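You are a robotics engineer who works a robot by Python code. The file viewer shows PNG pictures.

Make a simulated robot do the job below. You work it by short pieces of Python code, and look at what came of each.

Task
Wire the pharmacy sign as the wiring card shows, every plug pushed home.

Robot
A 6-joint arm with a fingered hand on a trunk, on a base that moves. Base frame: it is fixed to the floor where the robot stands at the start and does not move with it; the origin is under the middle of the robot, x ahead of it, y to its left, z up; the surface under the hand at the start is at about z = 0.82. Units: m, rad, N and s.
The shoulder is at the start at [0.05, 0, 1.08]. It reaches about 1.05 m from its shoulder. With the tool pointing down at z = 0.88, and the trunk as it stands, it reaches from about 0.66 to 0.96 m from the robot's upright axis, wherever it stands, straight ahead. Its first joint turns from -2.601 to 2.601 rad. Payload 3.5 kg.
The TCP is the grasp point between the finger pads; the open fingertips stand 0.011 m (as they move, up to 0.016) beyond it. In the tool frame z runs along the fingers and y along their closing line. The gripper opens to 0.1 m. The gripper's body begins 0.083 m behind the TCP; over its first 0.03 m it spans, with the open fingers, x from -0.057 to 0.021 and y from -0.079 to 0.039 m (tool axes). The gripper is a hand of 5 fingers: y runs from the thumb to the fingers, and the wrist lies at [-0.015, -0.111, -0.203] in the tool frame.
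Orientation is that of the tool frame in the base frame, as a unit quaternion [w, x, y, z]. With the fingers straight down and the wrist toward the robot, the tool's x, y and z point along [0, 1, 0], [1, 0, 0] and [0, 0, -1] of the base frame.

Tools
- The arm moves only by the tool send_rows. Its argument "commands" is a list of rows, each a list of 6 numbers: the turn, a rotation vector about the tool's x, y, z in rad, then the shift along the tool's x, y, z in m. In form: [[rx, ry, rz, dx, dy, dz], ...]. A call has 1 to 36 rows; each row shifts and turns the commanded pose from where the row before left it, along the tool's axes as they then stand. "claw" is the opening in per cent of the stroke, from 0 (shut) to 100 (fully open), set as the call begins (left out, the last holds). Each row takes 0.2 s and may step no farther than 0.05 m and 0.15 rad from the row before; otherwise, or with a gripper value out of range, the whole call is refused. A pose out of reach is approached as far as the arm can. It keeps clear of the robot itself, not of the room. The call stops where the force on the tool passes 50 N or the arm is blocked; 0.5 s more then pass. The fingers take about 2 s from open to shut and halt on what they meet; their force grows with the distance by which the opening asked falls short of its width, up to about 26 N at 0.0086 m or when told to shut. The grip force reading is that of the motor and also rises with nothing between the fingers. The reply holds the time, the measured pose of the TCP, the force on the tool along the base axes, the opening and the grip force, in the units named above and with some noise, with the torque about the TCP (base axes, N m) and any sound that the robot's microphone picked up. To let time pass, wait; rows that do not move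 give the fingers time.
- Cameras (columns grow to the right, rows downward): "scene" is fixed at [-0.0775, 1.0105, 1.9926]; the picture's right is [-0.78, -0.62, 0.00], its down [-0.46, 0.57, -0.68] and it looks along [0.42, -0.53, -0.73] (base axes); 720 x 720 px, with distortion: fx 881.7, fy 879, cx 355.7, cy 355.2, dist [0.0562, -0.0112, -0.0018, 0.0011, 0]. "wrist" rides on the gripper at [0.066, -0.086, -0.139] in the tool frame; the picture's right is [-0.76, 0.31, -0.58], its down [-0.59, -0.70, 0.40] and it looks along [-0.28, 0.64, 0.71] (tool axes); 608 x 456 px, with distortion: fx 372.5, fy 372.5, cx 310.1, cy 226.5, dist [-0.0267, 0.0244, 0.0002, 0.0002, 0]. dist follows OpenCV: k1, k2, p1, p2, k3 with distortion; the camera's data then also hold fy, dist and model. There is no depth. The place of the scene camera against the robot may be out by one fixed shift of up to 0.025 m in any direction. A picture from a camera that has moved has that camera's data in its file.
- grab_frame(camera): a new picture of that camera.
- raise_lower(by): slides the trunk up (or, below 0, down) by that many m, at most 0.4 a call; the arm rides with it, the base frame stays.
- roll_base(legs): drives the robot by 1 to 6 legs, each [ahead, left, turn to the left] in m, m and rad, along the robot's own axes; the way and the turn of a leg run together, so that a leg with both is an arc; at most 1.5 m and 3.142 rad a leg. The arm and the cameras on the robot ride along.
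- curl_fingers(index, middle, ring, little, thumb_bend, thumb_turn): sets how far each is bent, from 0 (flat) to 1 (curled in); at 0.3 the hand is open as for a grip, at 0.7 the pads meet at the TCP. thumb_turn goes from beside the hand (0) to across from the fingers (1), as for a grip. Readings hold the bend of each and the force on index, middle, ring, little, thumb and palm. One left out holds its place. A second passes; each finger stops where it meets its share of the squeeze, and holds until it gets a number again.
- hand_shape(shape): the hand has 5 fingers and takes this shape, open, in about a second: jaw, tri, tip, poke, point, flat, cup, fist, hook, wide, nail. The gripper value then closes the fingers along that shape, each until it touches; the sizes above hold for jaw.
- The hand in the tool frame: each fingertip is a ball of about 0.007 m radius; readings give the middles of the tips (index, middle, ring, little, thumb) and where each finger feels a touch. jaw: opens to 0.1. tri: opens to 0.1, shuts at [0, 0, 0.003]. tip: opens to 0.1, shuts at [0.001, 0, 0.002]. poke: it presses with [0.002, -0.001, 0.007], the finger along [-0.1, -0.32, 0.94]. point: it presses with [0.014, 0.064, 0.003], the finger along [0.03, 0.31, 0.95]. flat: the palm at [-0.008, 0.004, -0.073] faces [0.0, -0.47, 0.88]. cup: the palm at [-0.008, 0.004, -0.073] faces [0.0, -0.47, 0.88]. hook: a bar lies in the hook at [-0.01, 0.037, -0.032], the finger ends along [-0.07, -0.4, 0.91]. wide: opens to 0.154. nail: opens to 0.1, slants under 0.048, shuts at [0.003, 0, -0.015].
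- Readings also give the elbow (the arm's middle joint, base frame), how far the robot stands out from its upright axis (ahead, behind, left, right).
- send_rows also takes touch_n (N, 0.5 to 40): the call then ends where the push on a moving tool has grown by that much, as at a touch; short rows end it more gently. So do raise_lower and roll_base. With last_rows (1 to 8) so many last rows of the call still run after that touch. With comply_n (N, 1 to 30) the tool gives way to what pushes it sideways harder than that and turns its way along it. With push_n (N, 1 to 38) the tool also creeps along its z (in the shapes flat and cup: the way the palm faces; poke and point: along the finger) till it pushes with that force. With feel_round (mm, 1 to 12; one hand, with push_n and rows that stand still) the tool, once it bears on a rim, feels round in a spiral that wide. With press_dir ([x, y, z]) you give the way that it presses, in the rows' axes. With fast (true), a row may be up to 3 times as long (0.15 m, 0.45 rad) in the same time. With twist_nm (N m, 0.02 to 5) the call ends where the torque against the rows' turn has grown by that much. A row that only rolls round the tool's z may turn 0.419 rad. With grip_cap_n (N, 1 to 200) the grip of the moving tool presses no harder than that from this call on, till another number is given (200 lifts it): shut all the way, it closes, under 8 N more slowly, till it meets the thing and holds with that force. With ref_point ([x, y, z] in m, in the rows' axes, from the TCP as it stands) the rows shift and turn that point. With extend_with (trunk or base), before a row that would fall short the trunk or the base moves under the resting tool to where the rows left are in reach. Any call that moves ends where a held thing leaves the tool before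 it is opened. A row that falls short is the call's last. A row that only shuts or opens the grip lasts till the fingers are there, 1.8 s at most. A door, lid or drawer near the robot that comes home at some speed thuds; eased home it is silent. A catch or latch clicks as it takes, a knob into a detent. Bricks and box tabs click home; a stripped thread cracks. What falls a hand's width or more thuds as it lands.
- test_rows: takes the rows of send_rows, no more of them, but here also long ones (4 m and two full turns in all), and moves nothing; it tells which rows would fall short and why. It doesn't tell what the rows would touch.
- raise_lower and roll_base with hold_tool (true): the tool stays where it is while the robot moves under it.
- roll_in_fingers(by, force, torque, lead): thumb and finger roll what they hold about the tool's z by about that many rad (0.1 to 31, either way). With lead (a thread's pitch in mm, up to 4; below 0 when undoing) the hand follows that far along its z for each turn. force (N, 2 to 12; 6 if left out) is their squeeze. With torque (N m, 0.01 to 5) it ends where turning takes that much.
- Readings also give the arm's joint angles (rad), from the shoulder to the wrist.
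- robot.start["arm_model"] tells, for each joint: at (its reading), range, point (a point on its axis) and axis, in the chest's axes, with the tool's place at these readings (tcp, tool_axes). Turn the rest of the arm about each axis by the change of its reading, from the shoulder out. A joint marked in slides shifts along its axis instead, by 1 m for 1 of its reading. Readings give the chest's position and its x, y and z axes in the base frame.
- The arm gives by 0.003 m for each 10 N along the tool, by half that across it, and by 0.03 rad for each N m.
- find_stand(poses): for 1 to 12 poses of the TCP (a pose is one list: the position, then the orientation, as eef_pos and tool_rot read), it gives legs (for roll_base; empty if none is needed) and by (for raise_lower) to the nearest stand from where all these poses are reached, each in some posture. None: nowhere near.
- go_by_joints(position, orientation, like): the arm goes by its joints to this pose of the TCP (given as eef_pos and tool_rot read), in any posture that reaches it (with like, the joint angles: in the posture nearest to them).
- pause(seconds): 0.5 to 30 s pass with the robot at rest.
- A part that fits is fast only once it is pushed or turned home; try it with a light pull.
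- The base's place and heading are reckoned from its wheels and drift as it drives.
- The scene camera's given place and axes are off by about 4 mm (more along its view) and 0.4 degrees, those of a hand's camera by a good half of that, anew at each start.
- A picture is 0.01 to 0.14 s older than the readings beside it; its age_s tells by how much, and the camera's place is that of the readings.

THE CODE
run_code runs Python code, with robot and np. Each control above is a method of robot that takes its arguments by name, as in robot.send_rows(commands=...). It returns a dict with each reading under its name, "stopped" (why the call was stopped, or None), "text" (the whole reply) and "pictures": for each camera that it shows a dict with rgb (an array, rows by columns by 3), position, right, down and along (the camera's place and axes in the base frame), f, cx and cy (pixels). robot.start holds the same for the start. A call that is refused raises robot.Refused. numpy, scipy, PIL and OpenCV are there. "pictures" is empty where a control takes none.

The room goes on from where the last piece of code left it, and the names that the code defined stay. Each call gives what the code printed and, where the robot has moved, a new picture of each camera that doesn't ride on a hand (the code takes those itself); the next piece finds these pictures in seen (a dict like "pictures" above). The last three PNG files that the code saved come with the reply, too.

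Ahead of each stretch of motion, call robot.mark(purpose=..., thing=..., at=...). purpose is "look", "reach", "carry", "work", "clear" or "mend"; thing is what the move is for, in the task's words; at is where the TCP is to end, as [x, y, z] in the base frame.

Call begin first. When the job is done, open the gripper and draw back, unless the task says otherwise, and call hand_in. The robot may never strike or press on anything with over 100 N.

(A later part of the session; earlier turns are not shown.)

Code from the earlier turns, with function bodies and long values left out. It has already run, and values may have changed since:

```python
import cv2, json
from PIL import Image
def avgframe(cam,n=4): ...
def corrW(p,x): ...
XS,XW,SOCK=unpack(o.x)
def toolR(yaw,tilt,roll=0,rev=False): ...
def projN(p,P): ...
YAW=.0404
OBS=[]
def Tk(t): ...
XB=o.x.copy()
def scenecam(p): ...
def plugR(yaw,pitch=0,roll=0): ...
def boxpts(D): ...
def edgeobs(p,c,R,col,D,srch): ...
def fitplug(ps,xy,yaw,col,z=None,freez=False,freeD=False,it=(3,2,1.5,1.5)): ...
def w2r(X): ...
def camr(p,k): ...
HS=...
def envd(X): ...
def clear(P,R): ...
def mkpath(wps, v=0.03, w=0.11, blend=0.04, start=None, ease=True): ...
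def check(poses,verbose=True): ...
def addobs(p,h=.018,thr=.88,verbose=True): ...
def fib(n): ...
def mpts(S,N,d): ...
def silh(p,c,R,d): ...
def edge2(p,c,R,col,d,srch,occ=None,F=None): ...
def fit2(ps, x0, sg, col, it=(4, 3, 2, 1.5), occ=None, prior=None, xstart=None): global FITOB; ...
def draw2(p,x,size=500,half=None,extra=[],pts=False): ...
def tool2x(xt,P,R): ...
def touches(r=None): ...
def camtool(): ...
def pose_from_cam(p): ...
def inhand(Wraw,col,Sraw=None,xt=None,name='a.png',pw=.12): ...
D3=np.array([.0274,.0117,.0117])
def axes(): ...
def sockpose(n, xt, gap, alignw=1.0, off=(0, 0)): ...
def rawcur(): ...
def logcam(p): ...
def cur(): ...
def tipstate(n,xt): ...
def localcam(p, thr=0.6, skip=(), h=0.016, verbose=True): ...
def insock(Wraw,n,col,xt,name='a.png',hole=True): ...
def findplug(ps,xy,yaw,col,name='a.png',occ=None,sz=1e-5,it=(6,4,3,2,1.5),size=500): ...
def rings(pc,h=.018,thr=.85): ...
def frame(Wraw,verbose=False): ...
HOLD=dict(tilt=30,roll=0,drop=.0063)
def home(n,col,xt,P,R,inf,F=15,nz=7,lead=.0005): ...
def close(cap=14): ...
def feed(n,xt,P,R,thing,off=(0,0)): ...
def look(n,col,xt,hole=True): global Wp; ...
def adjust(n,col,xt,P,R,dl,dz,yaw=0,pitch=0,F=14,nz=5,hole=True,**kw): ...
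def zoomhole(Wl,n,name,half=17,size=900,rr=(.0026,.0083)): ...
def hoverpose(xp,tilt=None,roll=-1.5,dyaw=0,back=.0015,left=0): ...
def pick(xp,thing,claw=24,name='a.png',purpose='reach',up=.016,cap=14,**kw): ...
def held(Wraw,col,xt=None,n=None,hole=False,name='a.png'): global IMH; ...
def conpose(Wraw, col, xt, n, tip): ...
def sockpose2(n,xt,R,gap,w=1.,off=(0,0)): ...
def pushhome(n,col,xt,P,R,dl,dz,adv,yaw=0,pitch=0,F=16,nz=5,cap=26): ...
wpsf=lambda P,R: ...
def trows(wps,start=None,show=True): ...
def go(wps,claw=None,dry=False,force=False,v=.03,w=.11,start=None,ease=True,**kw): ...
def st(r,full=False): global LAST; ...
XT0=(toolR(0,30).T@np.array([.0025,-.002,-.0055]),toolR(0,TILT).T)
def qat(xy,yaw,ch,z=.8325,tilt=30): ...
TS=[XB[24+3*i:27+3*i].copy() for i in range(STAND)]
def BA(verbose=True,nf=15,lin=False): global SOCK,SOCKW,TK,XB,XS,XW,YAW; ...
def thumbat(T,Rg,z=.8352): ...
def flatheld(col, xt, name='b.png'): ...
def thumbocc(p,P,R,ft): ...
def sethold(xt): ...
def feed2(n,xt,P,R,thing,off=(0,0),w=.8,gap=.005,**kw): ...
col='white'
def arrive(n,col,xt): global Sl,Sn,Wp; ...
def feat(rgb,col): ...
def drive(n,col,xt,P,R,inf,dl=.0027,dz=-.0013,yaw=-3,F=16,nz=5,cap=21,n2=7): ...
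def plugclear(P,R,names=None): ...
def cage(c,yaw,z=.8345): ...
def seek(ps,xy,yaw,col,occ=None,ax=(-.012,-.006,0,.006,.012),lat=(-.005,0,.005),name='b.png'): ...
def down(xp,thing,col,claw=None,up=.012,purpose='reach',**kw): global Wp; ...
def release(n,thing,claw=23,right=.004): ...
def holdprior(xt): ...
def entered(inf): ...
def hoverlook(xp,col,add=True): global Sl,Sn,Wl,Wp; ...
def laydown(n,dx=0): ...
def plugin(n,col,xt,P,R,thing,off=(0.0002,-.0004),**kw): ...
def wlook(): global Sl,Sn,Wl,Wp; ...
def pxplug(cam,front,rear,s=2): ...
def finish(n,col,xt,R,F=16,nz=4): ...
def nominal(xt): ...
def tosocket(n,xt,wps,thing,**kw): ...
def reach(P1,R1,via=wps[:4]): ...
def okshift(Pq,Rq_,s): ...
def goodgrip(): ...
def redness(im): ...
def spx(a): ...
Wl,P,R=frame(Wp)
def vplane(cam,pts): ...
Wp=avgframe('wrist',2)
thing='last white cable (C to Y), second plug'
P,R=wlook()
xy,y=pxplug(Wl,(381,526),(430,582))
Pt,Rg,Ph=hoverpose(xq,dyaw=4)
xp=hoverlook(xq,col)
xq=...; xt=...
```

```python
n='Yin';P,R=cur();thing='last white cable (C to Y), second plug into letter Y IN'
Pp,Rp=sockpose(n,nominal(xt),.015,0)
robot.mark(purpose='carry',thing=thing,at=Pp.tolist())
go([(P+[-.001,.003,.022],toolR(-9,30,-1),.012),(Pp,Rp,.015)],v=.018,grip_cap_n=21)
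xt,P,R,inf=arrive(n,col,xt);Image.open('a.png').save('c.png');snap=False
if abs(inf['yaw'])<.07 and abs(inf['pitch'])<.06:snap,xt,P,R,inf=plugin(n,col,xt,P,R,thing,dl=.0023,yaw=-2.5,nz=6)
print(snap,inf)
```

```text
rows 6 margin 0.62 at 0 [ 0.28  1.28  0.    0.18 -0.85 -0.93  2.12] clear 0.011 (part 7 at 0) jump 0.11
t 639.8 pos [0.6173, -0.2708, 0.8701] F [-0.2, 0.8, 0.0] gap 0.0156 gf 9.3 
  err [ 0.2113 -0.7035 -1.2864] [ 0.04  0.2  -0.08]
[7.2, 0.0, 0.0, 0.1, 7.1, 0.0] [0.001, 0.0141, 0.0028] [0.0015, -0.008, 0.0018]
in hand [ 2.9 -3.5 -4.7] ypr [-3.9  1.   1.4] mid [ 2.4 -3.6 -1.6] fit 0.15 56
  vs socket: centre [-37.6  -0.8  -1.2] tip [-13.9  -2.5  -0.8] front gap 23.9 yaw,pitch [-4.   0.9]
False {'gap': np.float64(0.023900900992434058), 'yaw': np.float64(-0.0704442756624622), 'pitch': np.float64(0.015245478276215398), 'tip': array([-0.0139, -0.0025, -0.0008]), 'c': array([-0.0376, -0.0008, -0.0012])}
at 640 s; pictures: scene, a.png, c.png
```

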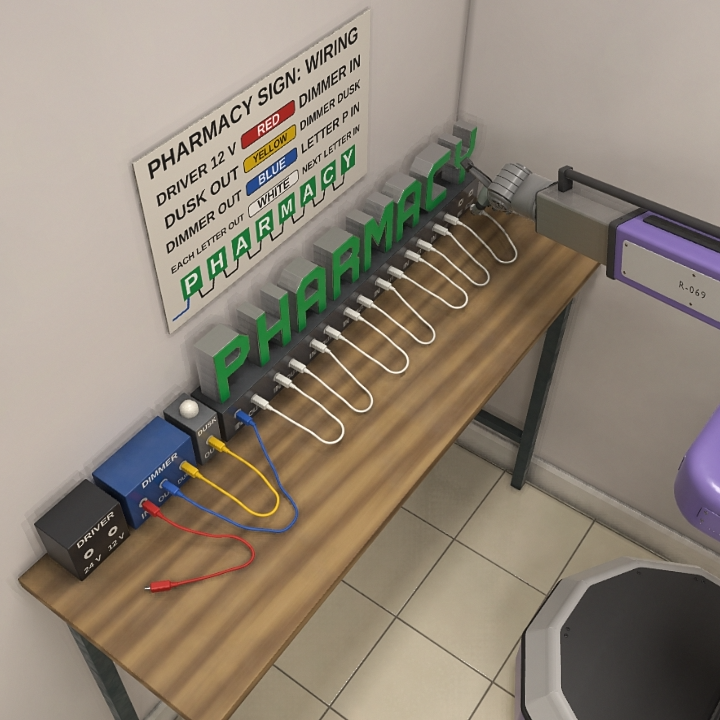

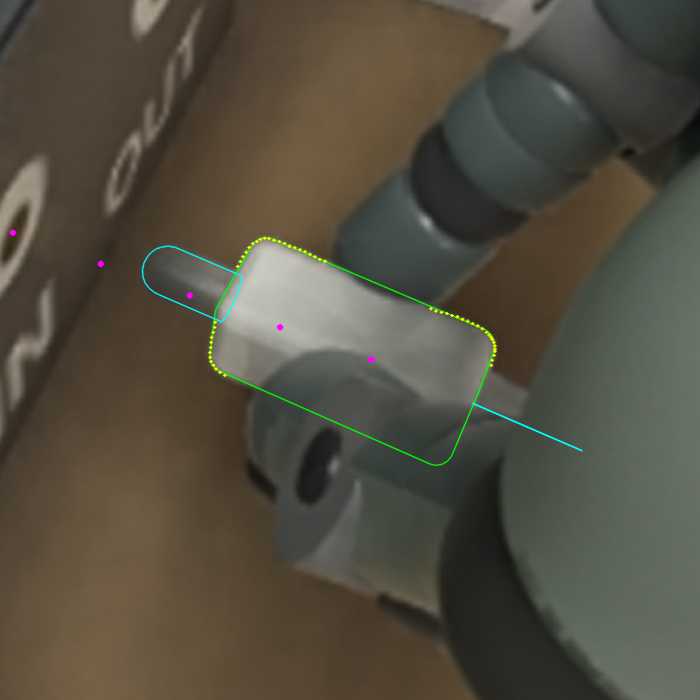

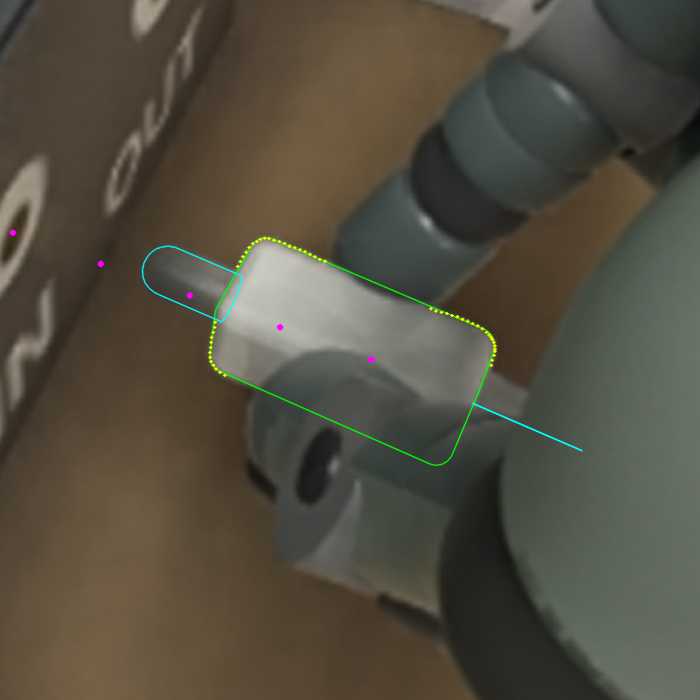

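```python
HOLD.update(yaw=np.radians(-3.7),sy=.04)
xt,P,R,inf=held(Wp,col,xt,n)
feed2(n,xt,P,R,thing,w=.8,off=(0.0001,-.0004),grip_cap_n=21)
xt,P,R,inf=look(n,col,xt,False);print(entered(inf),inf);Image.open('a.png').save('b.png')
if entered(inf):
    HOLD.update(yaw=np.radians(-2.5))
    snap,xt,P,R,inf=drive(n,col,xt,P,R,inf,dl=.0021,yaw=-2.8,nz=6);print(snap,inf)
```

```text
in hand [ 2.9 -3.5 -4.7] ypr [-4.3  0.6  2. ] mid [ 2.4 -3.6 -1.6] fit 0.14 55
  vs socket: centre [-37.6  -0.8  -1.2] tip [-13.9  -2.6  -1. ] front gap 23.9 yaw,pitch [-4.4  0.4]
rows 10 margin 0.67 at 0 [ 0.32  1.33  0.    0.15 -0.66 -0.74  1.73] clear 0.027 (part 2 at 9) jump 0.03
t 642.6 pos [0.6326, -0.2683, 0.8698] F [-0.6, 0.1, -0.6] gap 0.0085 gf 12.5 STOP stopped in row 10: the force on the tool changed by as much as
  err [-6.6043  1.0543  1.2272] [-0.15  0.05 -0.22]
[11.0, 0.1, 0.1, 0.1, 10.3, 0.0] [0.0005, 0.0128, 0.0029] [0.0009, -0.0082, 0.0021]
in hand [ 2.5 -3.1 -4.8] ypr [-6.2  0.4  0.8] mid [ 2.1 -2.9 -1.6] fit 0.15 53
  vs socket: centre [-21.8   1.2   0. ] tip [ 1.8 -0.  -0. ] front gap 8.1 yaw,pitch [-3.  -0.1]
True {'gap': np.float64(0.008141860214203373), 'yaw': np.float64(-0.051884662184529175), 'pitch': np.float64(-0.0015938445784802109), 'tip': array([ 0.0018, -0.    , -0.    ]), 'c': array([-0.0218,  0.0012,  0.    ])}
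t 645.9 pos [0.6458, -0.2681, 0.8706] F [-17.6, -1.9, 1.4] gap 0.0086 gf 21.3 
    mean force: [-12.65, -2.53, 2.22] | heard: snap
[19.4, 0.1, 0.1, 0.1, 18.8, 0.1] [0.0012, 0.014, 0.003] [-0.0015, -0.0072, 0.0026]
in hand [-1.2 -3.9 -4.6] ypr [-5.1 -6.2 -0.6] mid [ 1.1 -4.5 -2. ] fit 0.18 25
  vs socket: centre [-13.9   1.1   1.7] tip [ 9.5 -0.8 -1.2] front gap 0.4 yaw,pitch [-4.6 -7.1]
True {'gap': np.float64(0.0003623479850943939), 'yaw': np.float64(-0.08002915000936861), 'pitch': np.float64(-0.12463137814670512), 'tip': array([ 0.0095, -0.0008, -0.0012]), 'c': array([-0.0139,  0.0011,  0.0017])}
at 646 s; pictures: scene, b.png, a.png
```

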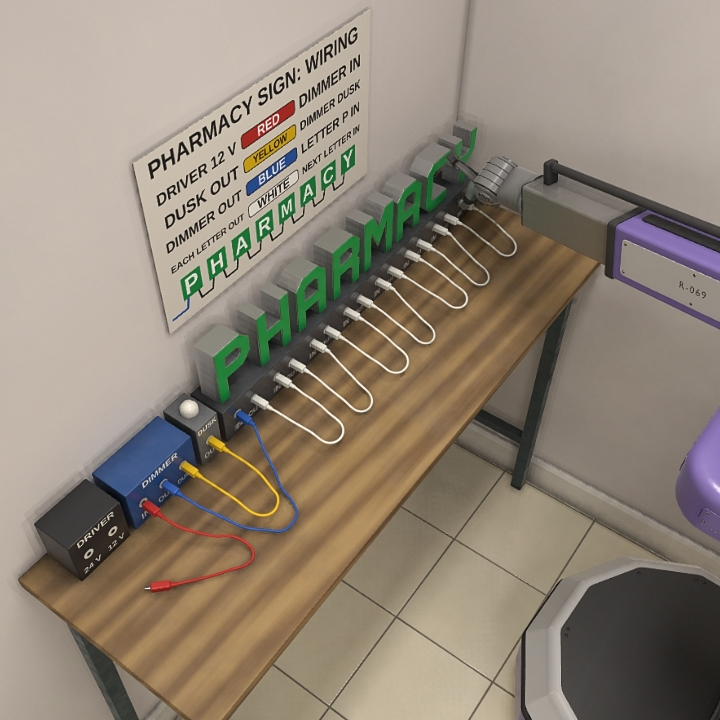

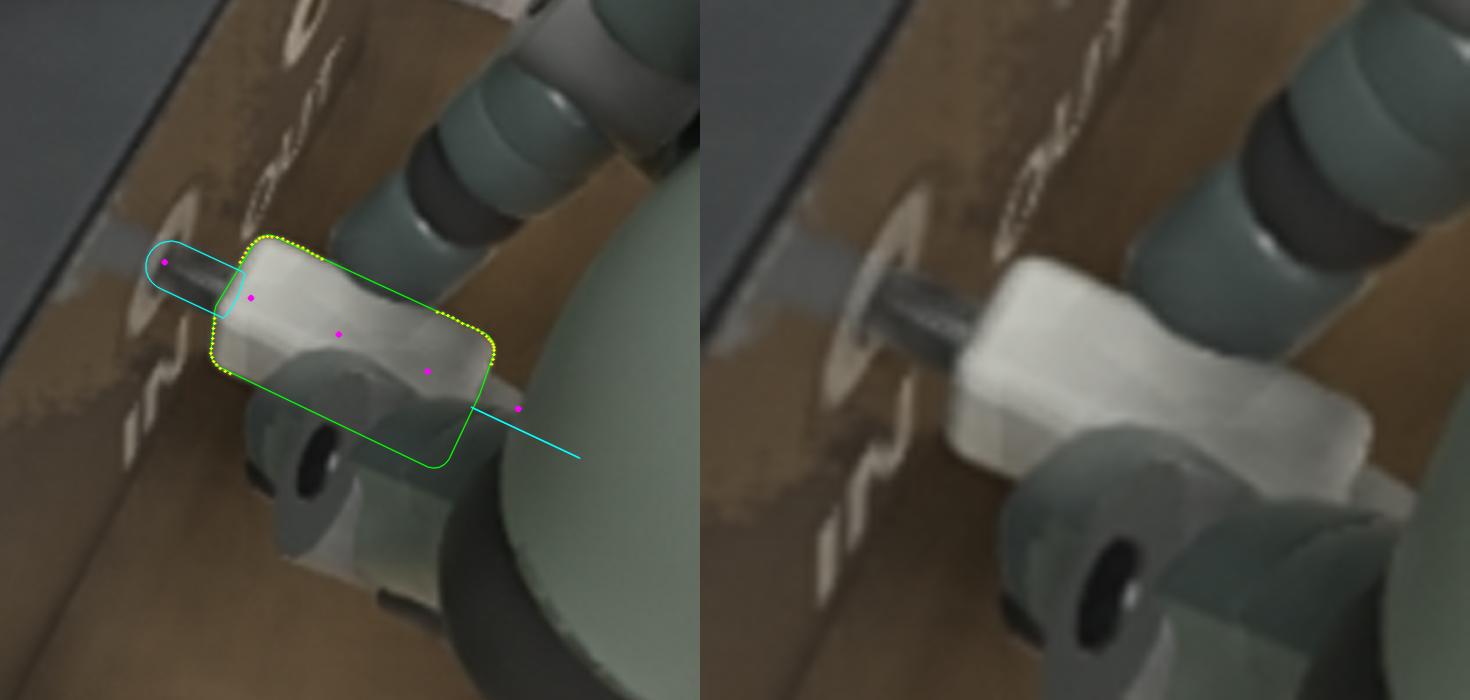

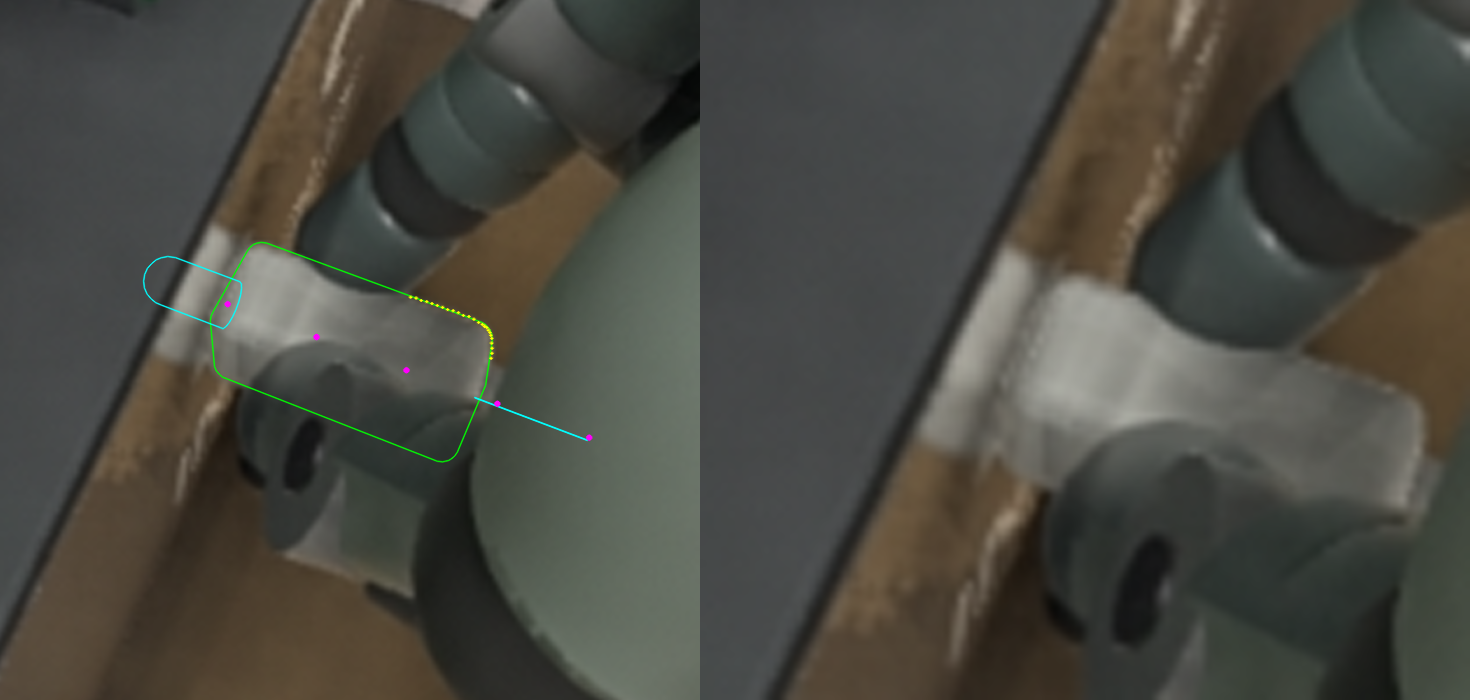

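```python
Sn=avgframe('scene',8);Sl=scenecam(Sn)
Image.fromarray(Sn['rgb'][380:560,90:300]).resize((1260,1080),Image.BICUBIC).save('a.png')
Image.fromarray(Sn['rgb'][200:420,240:480]).resize((1200,1100),Image.BICUBIC).save('b.png')
xy,y=pxplug(Sl,(151,587),(170,584),s=1);xr=seek([Sl],xy,y,'red',ax=(-.003,0,.003),lat=(-.003,0,.003),name='c.png')
```

```text
plug [0.5217 0.6892 0.8258] yaw 47.1 0.1 51
at 646 s; pictures: a.png, b.png, c.png
```

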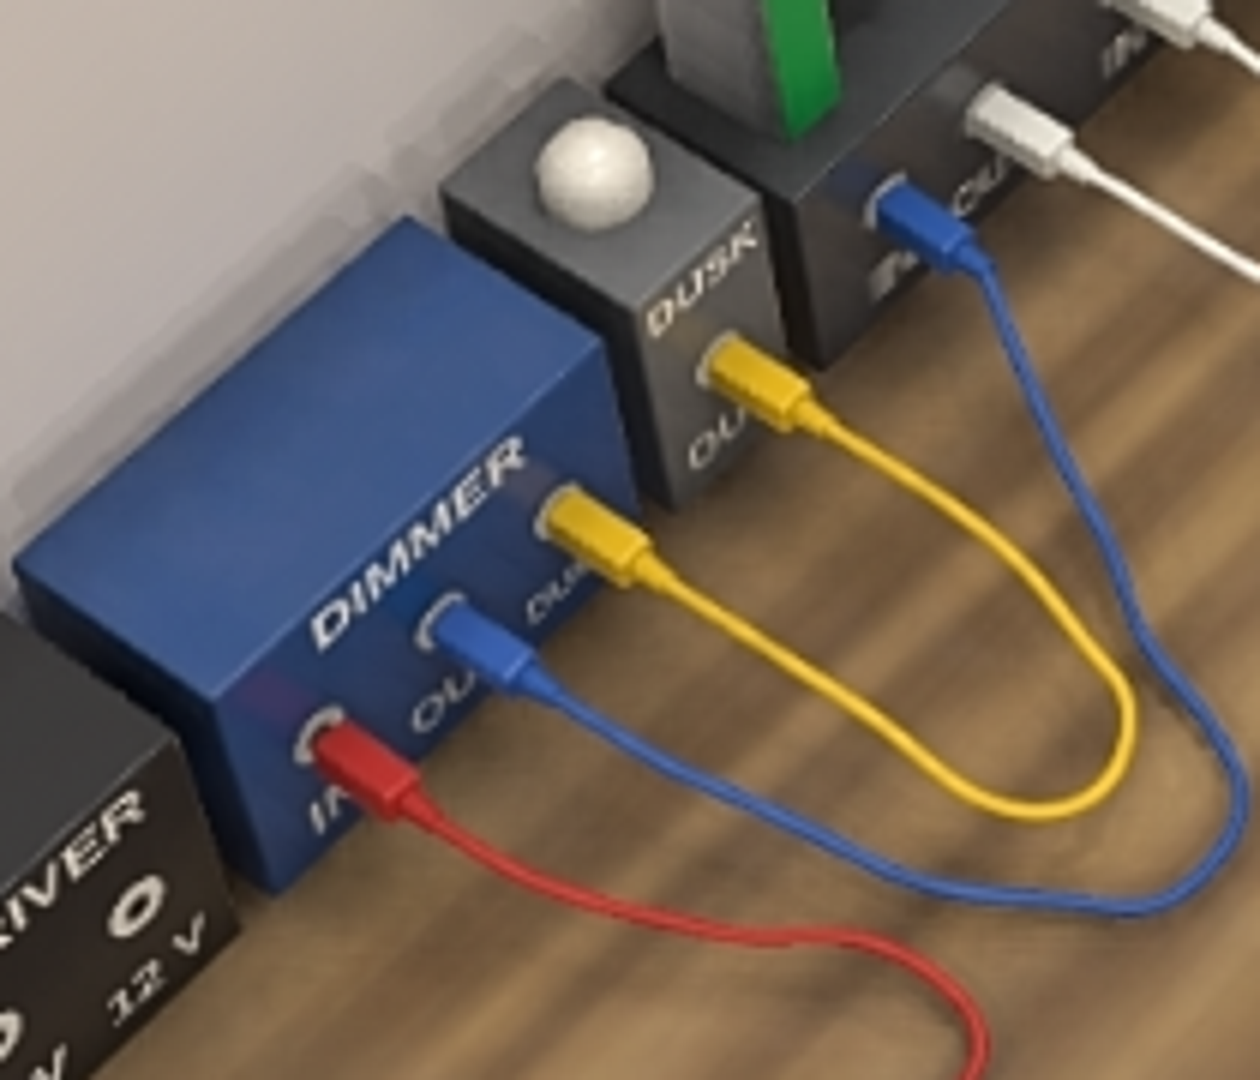

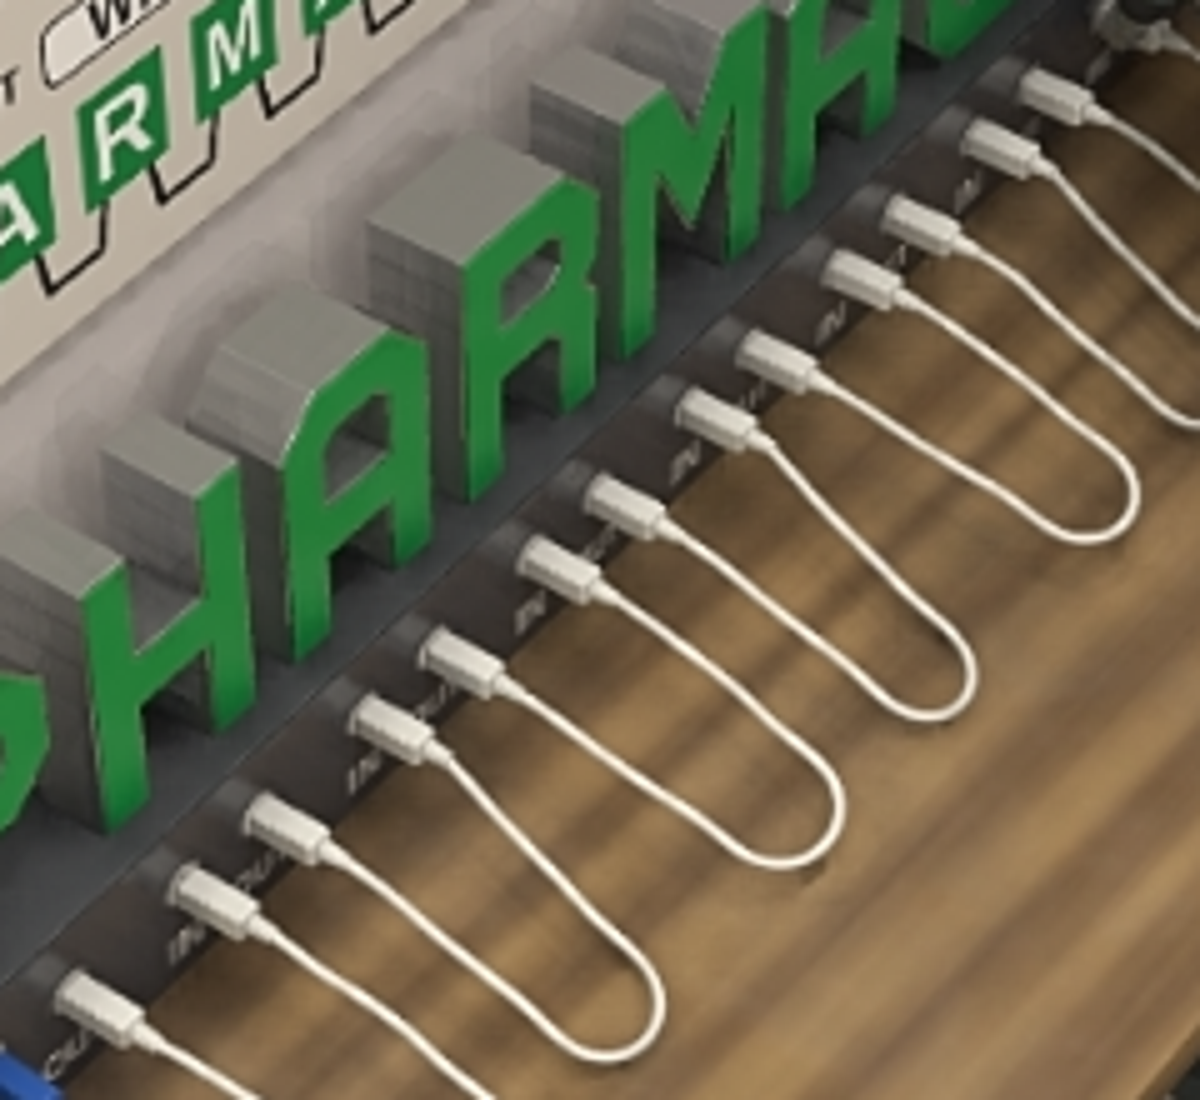

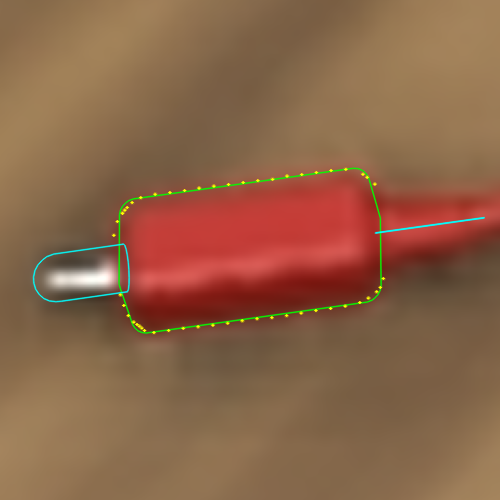

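```python
COL={'D12':'red','DimIN':'red','DimOUT':'blue','Pin':'blue','DimDUSK':'yellow','DuskOUT':'yellow'}
def seatgap(cams,n,draw=False):
    d,l,Z=axes();c=COL.get(n,'white');x0=[*(SOCK[n]-d*(D3[0]/2+.001)),YAW,0,0,*D3]
    x,e,nn=fit2(cams,x0,[.004,.0006,.0006,.03,.03,.1,1e-6,1e-6,1e-6],c,it=(4,3,2,1.5))
    v=x[:3]-SOCK[n]
    return x,(-(v@d)-D3[0]/2)*1000,v@l*1000,v[2]*1000,np.degrees(x[3]-YAW),np.degrees(x[4]),np.degrees(x[5]),e,nn
ims=[]
for k in list(SOCK)[2:-2]:
    o=seatgap([Sl],k);print(k.ljust(8),'gap %.1f lat %.1f z %.1f yaw %.1f pitch %.1f roll %.1f e %.2f n %d'%o[1:]);ims.append(draw2(Sl,o[0],240,pts=True))
Image.fromarray(np.vstack([np.hstack(ims[i:i+6]) for i in (0,6,12)])).save('a.png')
```

```text
DimIN    gap 3.5 lat 0.1 z -0.0 yaw -0.6 pitch 0.1 roll 5.2 e 0.17 n 46
DimOUT   gap 1.8 lat -0.4 z 0.2 yaw 1.7 pitch -0.3 roll -0.7 e 0.18 n 32
DimDUSK  gap 2.2 lat -0.5 z 0.2 yaw 0.9 pitch -0.2 roll -10.9 e 0.18 n 43
DuskOUT  gap 1.9 lat -0.7 z 0.4 yaw 0.9 pitch -0.3 roll -0.4 e 0.20 n 42
Pin      gap 0.9 lat 0.4 z -0.2 yaw -0.9 pitch 0.6 roll 5.0 e 0.16 n 38
Pout     gap -1.5 lat 0.0 z -0.0 yaw 0.4 pitch 0.6 roll 1.8 e 0.10 n 34
Hin      gap 2.0 lat -0.1 z 0.1 yaw 0.1 pitch 0.1 roll 1.5 e 0.08 n 30
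Hout     gap -1.4 lat -0.1 z 0.0 yaw 0.7 pitch 0.6 roll 1.0 e 0.14 n 34
A1in     gap -0.1 lat -0.1 z 0.1 yaw 0.4 pitch 0.5 roll -0.7 e 0.12 n 32
A1out    gap 0.5 lat 0.0 z 0.0 yaw 0.1 pitch 0.5 roll 0.7 e 0.09 n 32
Rin      gap 0.6 lat -0.0 z 0.0 yaw -0.0 pitch 0.4 roll -0.5 e 0.10 n 31
Rout     gap -1.4 lat -0.0 z 0.0 yaw 0.3 pitch 0.6 roll 0.4 e 0.14 n 33
Min      gap -1.4 lat -0.1 z 0.0 yaw 0.2 pitch 0.4 roll -0.0 e 0.14 n 30
Mout     gap -0.9 lat -0.1 z 0.1 yaw 0.3 pitch 0.4 roll -0.1 e 0.11 n 29
A2in     gap -0.2 lat -0.1 z 0.1 yaw 0.4 pitch 0.3 roll 0.1 e 0.10 n 29
A2out    gap -0.8 lat 0.1 z -0.1 yaw 0.0 pitch 0.6 roll -0.1 e 0.09 n 28
Cin      gap -0.8 lat 0.0 z -0.1 yaw 0.0 pitch 0.6 roll -0.1 e 0.08 n 27
Cout     gap 0.3 lat -0.0 z 0.0 yaw -0.0 pitch 0.4 roll 0.2 e 0.09 n 27
at 646 s; pictures: a.png
```

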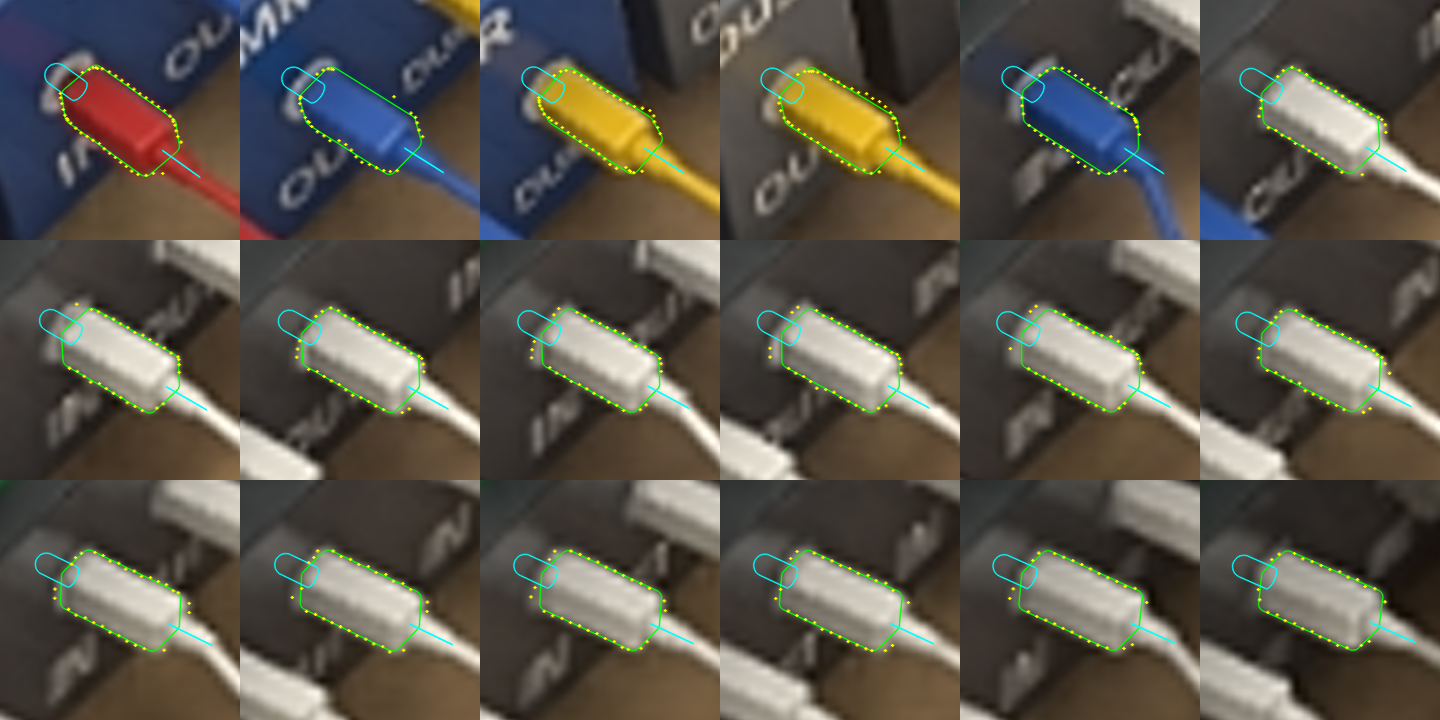

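```python
print(len(OBS),list(OBS[-1]['p'].keys()))
def obscam(ob):
    c=corrW(ob['p'],XW+ob['d']);R_,t_=Tk(TS[ob['k']-1]) if ob['k']>0 else (np.eye(3),np.zeros(3))
    return c,{n:R_@v+t_ for n,v in SOCKW.items()}
def sockcrop(c,s,hw=.02,size=300):
    u=projN(c,s-np.array([.008,0,0]));r=hw*c['f']/((s-c['position'])@c['along']);k=size/(2*r)
    A=np.array([[k,0,size/2-k*u[0]],[0,k,size/2-k*u[1]]]);return cv2.warpAffine(np.ascontiguousarray(c['rgb']),A,(size,size),flags=cv2.INTER_CUBIC)
ims=[]
for i,ob in enumerate(OBS):
    c,S=obscam(ob);s=S['Hin'];u=projN(c,s);v=s-c['position']
    if 15<u[0]<590 and 15<u[1]<445 and v@c['along']>0 and np.linalg.norm(v)<.33:
        im=sockcrop(c,s).copy();cv2.putText(im,'%d %.0f'%(i,np.degrees(np.arcsin(v[0]/np.linalg.norm(v)))),(5,25),0,.8,(255,255,0),2);ims.append(im)
print(len(ims));ims=ims[-20:];ims+=[ims[0]*0]*(-len(ims)%5)
Image.fromarray(np.vstack([np.hstack(ims[i:i+5]) for i in range(0,len(ims),5)])).save('a.png')
```

```text
52 ['position', 'right', 'down', 'along', 'f', 'cx', 'cy', 'fy', 'dist', 'model', 'age_s', 'rgb']
9
at 646 s; pictures: a.png
```

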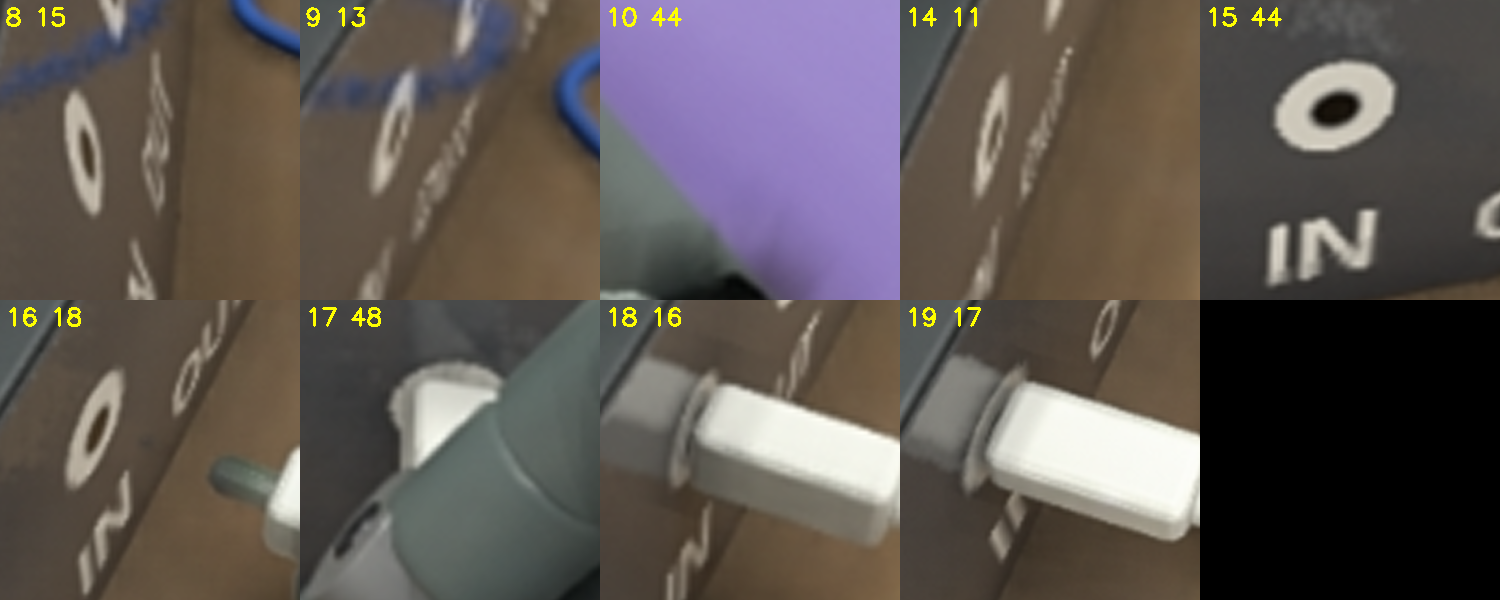

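```python
ims=[]
for k in list(SOCK)[1:-2]:
    best=None
    for i,ob in enumerate(OBS):
        if k in ob['uv']:continue
        c,S=obscam(ob);s=S[k];u=projN(c,s);v=s-c['position'];ang=np.degrees(np.arcsin(v[0]/np.linalg.norm(v)))
        last=max([j for j,o in enumerate(OBS) if k in o['uv']]+[-1])
        if i>last and 10<u[0]<300 and 10<u[1]<450 and v@c['along']>0 and np.linalg.norm(v)<.3 and (best is None or ang<best[0]):best=(ang,i,c,s)
    if best:
        im=sockcrop(best[2],best[3],.016).copy();cv2.putText(im,'%s %d %.0f'%(k,best[1],best[0]),(5,25),0,.8,(255,255,0),2);ims.append(im)
ims+=[ims[0]*0]*(-len(ims)%5)
Image.fromarray(np.vstack([np.hstack(ims[i:i+5]) for i in range(0,len(ims),5)])).save('a.png')
```

```text
at 646 s; pictures: a.png
```

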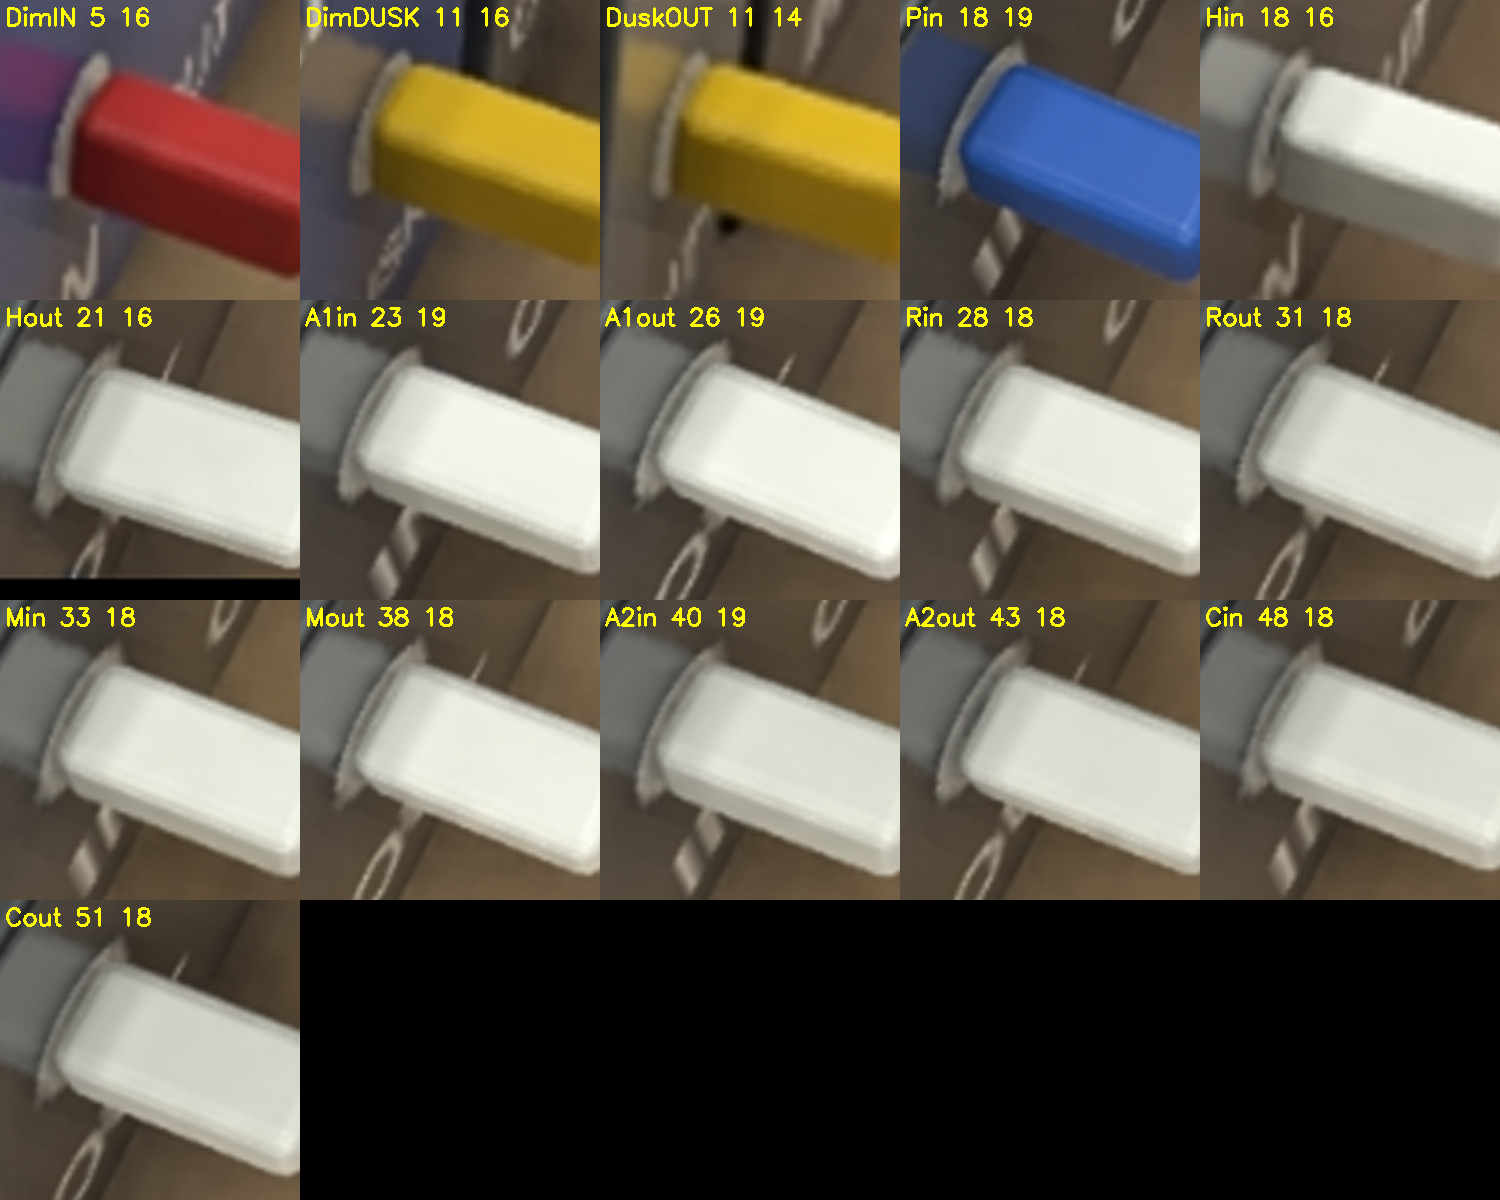

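```python
def gapfit(c,s,yaw,colr,g0=.0008):
    d=np.array([np.cos(yaw),np.sin(yaw),0]);x0=[*(s-d*(D3[0]/2+g0)),yaw,0,0,*D3]
    x,e,nn=fit2([c],x0,[.003,.0004,.0004,.02,.02,.08,1e-6,1e-6,1e-6],colr,it=(3,2,1.5))
    return x,(-((x[:3]-s)@d)-D3[0]/2)*1000,e,nn
for k in list(SOCK)[1:-2]:
    out=[];last=max([j for j,o in enumerate(OBS) if k in o['uv']]+[-1])
    for i,ob in enumerate(OBS):
        c,S=obscam(ob);s=S[k];u=projN(c,s);u2=projN(c,s-[.03,0,0]);v=s-c['position'];ang=np.degrees(np.arcsin(v[0]/np.linalg.norm(v)))
        if i>last and 10<u[0]<260 and 10<u[1]<450 and u2[1]<450 and v@c['along']>0 and np.linalg.norm(v)<.3 and ang<42:
            yaw=XB[14]+(TS[ob['k']-1][2] if ob['k'] else 0);x,g,e,nn=gapfit(c,s,yaw,COL.get(k,'white'));out.append('%d(%.0f): %.1f'%(i,ang,g))
    print(k.ljust(8),'  '.join(out))
```

```text
D12      
DimIN    11(18): 0.9
DimOUT   
DimDUSK  9(20): 0.5  11(16): 0.7
DuskOUT  12(22): 0.6  14(15): 0.6  17(40): 0.5
Pin      18(19): 0.3
Pout     
Hin      19(17): 1.1
Hout     21(16): 0.4
A1in     23(19): 0.4
A1out    26(19): 0.6
Rin      28(18): 0.4
Rout     31(18): 0.5
Min      33(18): 0.5
Mout     36(18): 0.3  37(18): 0.3  38(18): 0.2
A2in     40(19): 0.4
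A2out    43(18): 0.8
Cin      48(18): 0.3
Cout     49(38): 0.2  51(18): 0.3
at 646 s; pictures: none, as the robot has not moved
```

```python
P,R=release('Yin',thing,claw=23,right=.005)
thing='red cable, loose plug'
robot.mark(purpose='mend',thing=thing,at=[.52,.687,.833])
R0=toolR(2,30)
go([(P+[-.018,-.002,.036],R,.02),(np.array([.617,-.21,.922]),R0,.03),(np.array([.614,-.10,.922]),R0,.02)],claw=24,v=.035)
Wp=avgframe('wrist',4);Wl,P,R=frame(Wp);Image.fromarray(Wp['rgb']).resize((1216,912),Image.BICUBIC).save('c.png')
def gaps(names,cam,name='a.png'):
    ims=[]
    for k in names:
        x,g,e,nn=gapfit(cam,SOCK[k],YAW,COL.get(k,'white'));v=SOCK[k]-cam['position']
        print(k,'gap %.1f'%g,e,nn,'view %.0f'%np.degrees(np.arcsin(v[0]/np.linalg.norm(v))),'off',((x[:3]-SOCK[k])[1:]*1000).round(1));im=sockcrop(cam,SOCK[k]-[.004,0,0],.02).copy();cv2.putText(im,k,(5,25),0,.8,(255,255,0),2);ims.append(im)
    Image.fromarray(np.hstack(ims)).save(name)
gaps(['A2in','A2out','Cin','Cout','Yin'],Wl)
```

```text
t 647.1 pos [0.6447, -0.2721, 0.8674] F [-0.3, 0.0, 0.3] gap 0.0304 gf 0.0 
[-0.0003, 0.0196, 0.0029] [-0.0003, -0.0203, 0.0018] [0.0, 0.0, 0.0, 0.0, 0.0, 0.0]
rows 13 margin 0.53 at 12 [ 0.03  1.4   0.    0.11 -0.76 -0.99  1.98] clear 0.020 (part 2 at 0) jump 0.05
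t 650.2 pos [0.6135, -0.0984, 0.9198] F [-0.9, -0.3, 0.1] gap 0.0233 gf 0.1 
  err [-0.3373 -0.5075 -0.9787] [-0.26  0.03 -0.11]
A2in gap 0.3 0.12 106 view 13 off [ 0.  -0.2]
A2out gap 0.9 0.09 87 view 12 off [-0.2 -0.3]
Cin gap 0.8 0.1 84 view 12 off [-0.2 -0.4]
Cout gap 0.6 0.12 82 view 11 off [-0.4 -0.3]
Yin gap 0.6 0.07 68 view 10 off [-0.4 -0.2]
at 650 s; pictures: scene, c.png, a.png
```

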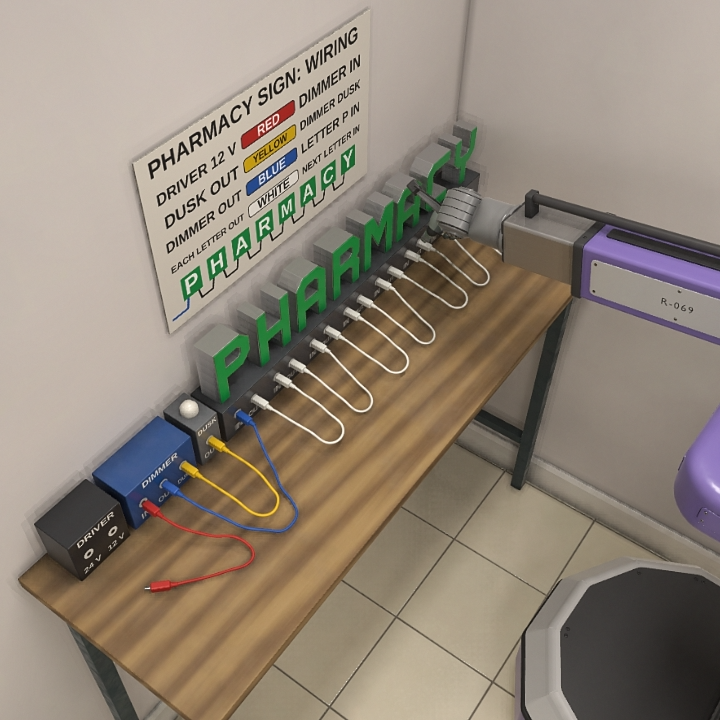

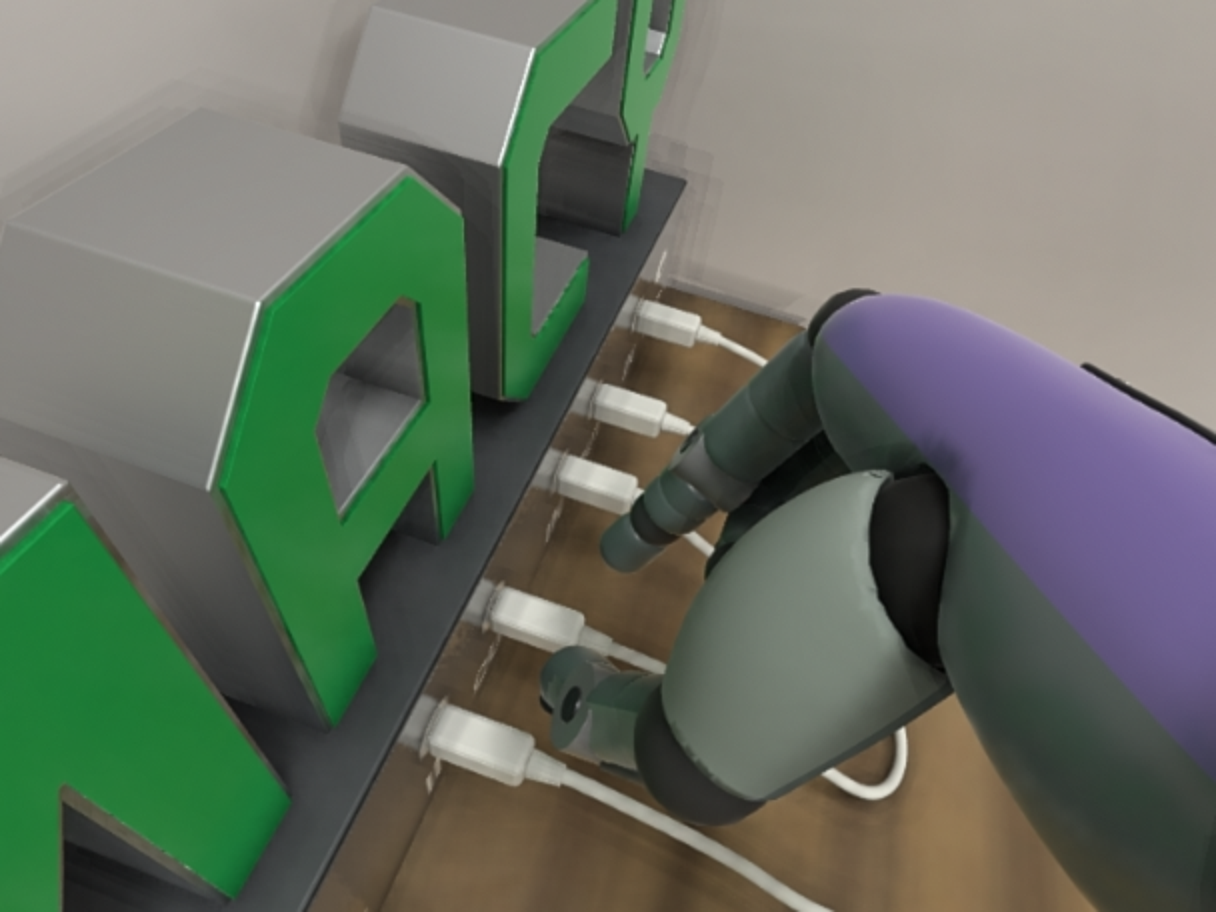

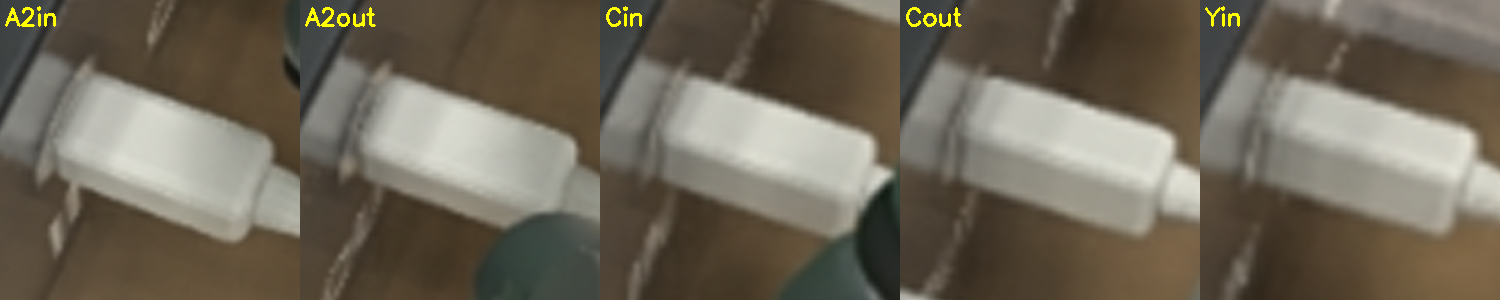

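```python
go([(np.array([.606,.12,.922]),R0,.02)],v=.04)
Wp=avgframe('wrist',4);Wl,P,R=frame(Wp)
gaps(['A1out','Rin','Rout','Min','Mout'],Wl,'b.png')
go([(np.array([.598,.345,.918]),R0,.02)],v=.04)
Wp=avgframe('wrist',4);Wl,P,R=frame(Wp);Image.fromarray(Wp['rgb']).resize((1216,912),Image.BICUBIC).save('c.png')
gaps(['Pin','Pout','Hin','Hout','A1in'],Wl)
```

```text
rows 14 margin 0.52 at 2 [-0.03  1.4   0.    0.1  -0.78 -1.03  2.03] clear 0.056 (part 8 at 13) jump 0.03
t 653.5 pos [0.6066, 0.1197, 0.9225] F [-0.4, -0.1, -0.8] gap 0.0233 gf 0.0 
  err [ 0.8665 -0.9539  2.284 ] [ 0.19 -0.08 -0.25]
A1out gap 0.0 0.1 78 view 12 off [-1.2  0.1]
Rin gap 0.5 0.08 70 view 12 off [-1.4  0.4]
Rout gap -1.5 0.1 85 view 12 off [-1.3  0.6]
Min gap 0.2 0.09 77 view 11 off [-1.5  0.9]
Mout gap -0.2 0.12 76 view 10 off [-1.5  1.1]
rows 14 margin 0.50 at 13 [-0.65  1.43  0.    0.23 -0.81 -1.49  2.46] clear 0.055 (part 8 at 13) jump 0.03
t 657.3 pos [0.5973, 0.3462, 0.9174] F [0.5, 0.2, -0.3] gap 0.0233 gf 0.0 
  err [-1.414  -0.5241 -0.2663] [ 0.   -0.    0.18]
Pin gap 0.7 0.12 49 view 13 off [-1.   0.1]
Pout gap 0.5 0.11 111 view 13 off [-1.9  0.4]
Hin gap 1.3 0.13 95 view 12 off [-2.   0.8]
Hout gap -0.9 0.14 85 view 12 off [-1.7  1.1]
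A1in gap -0.5 0.2 80 view 11 off [-1.4  1.2]
at 657 s; pictures: scene, b.png, c.png, a.png
```

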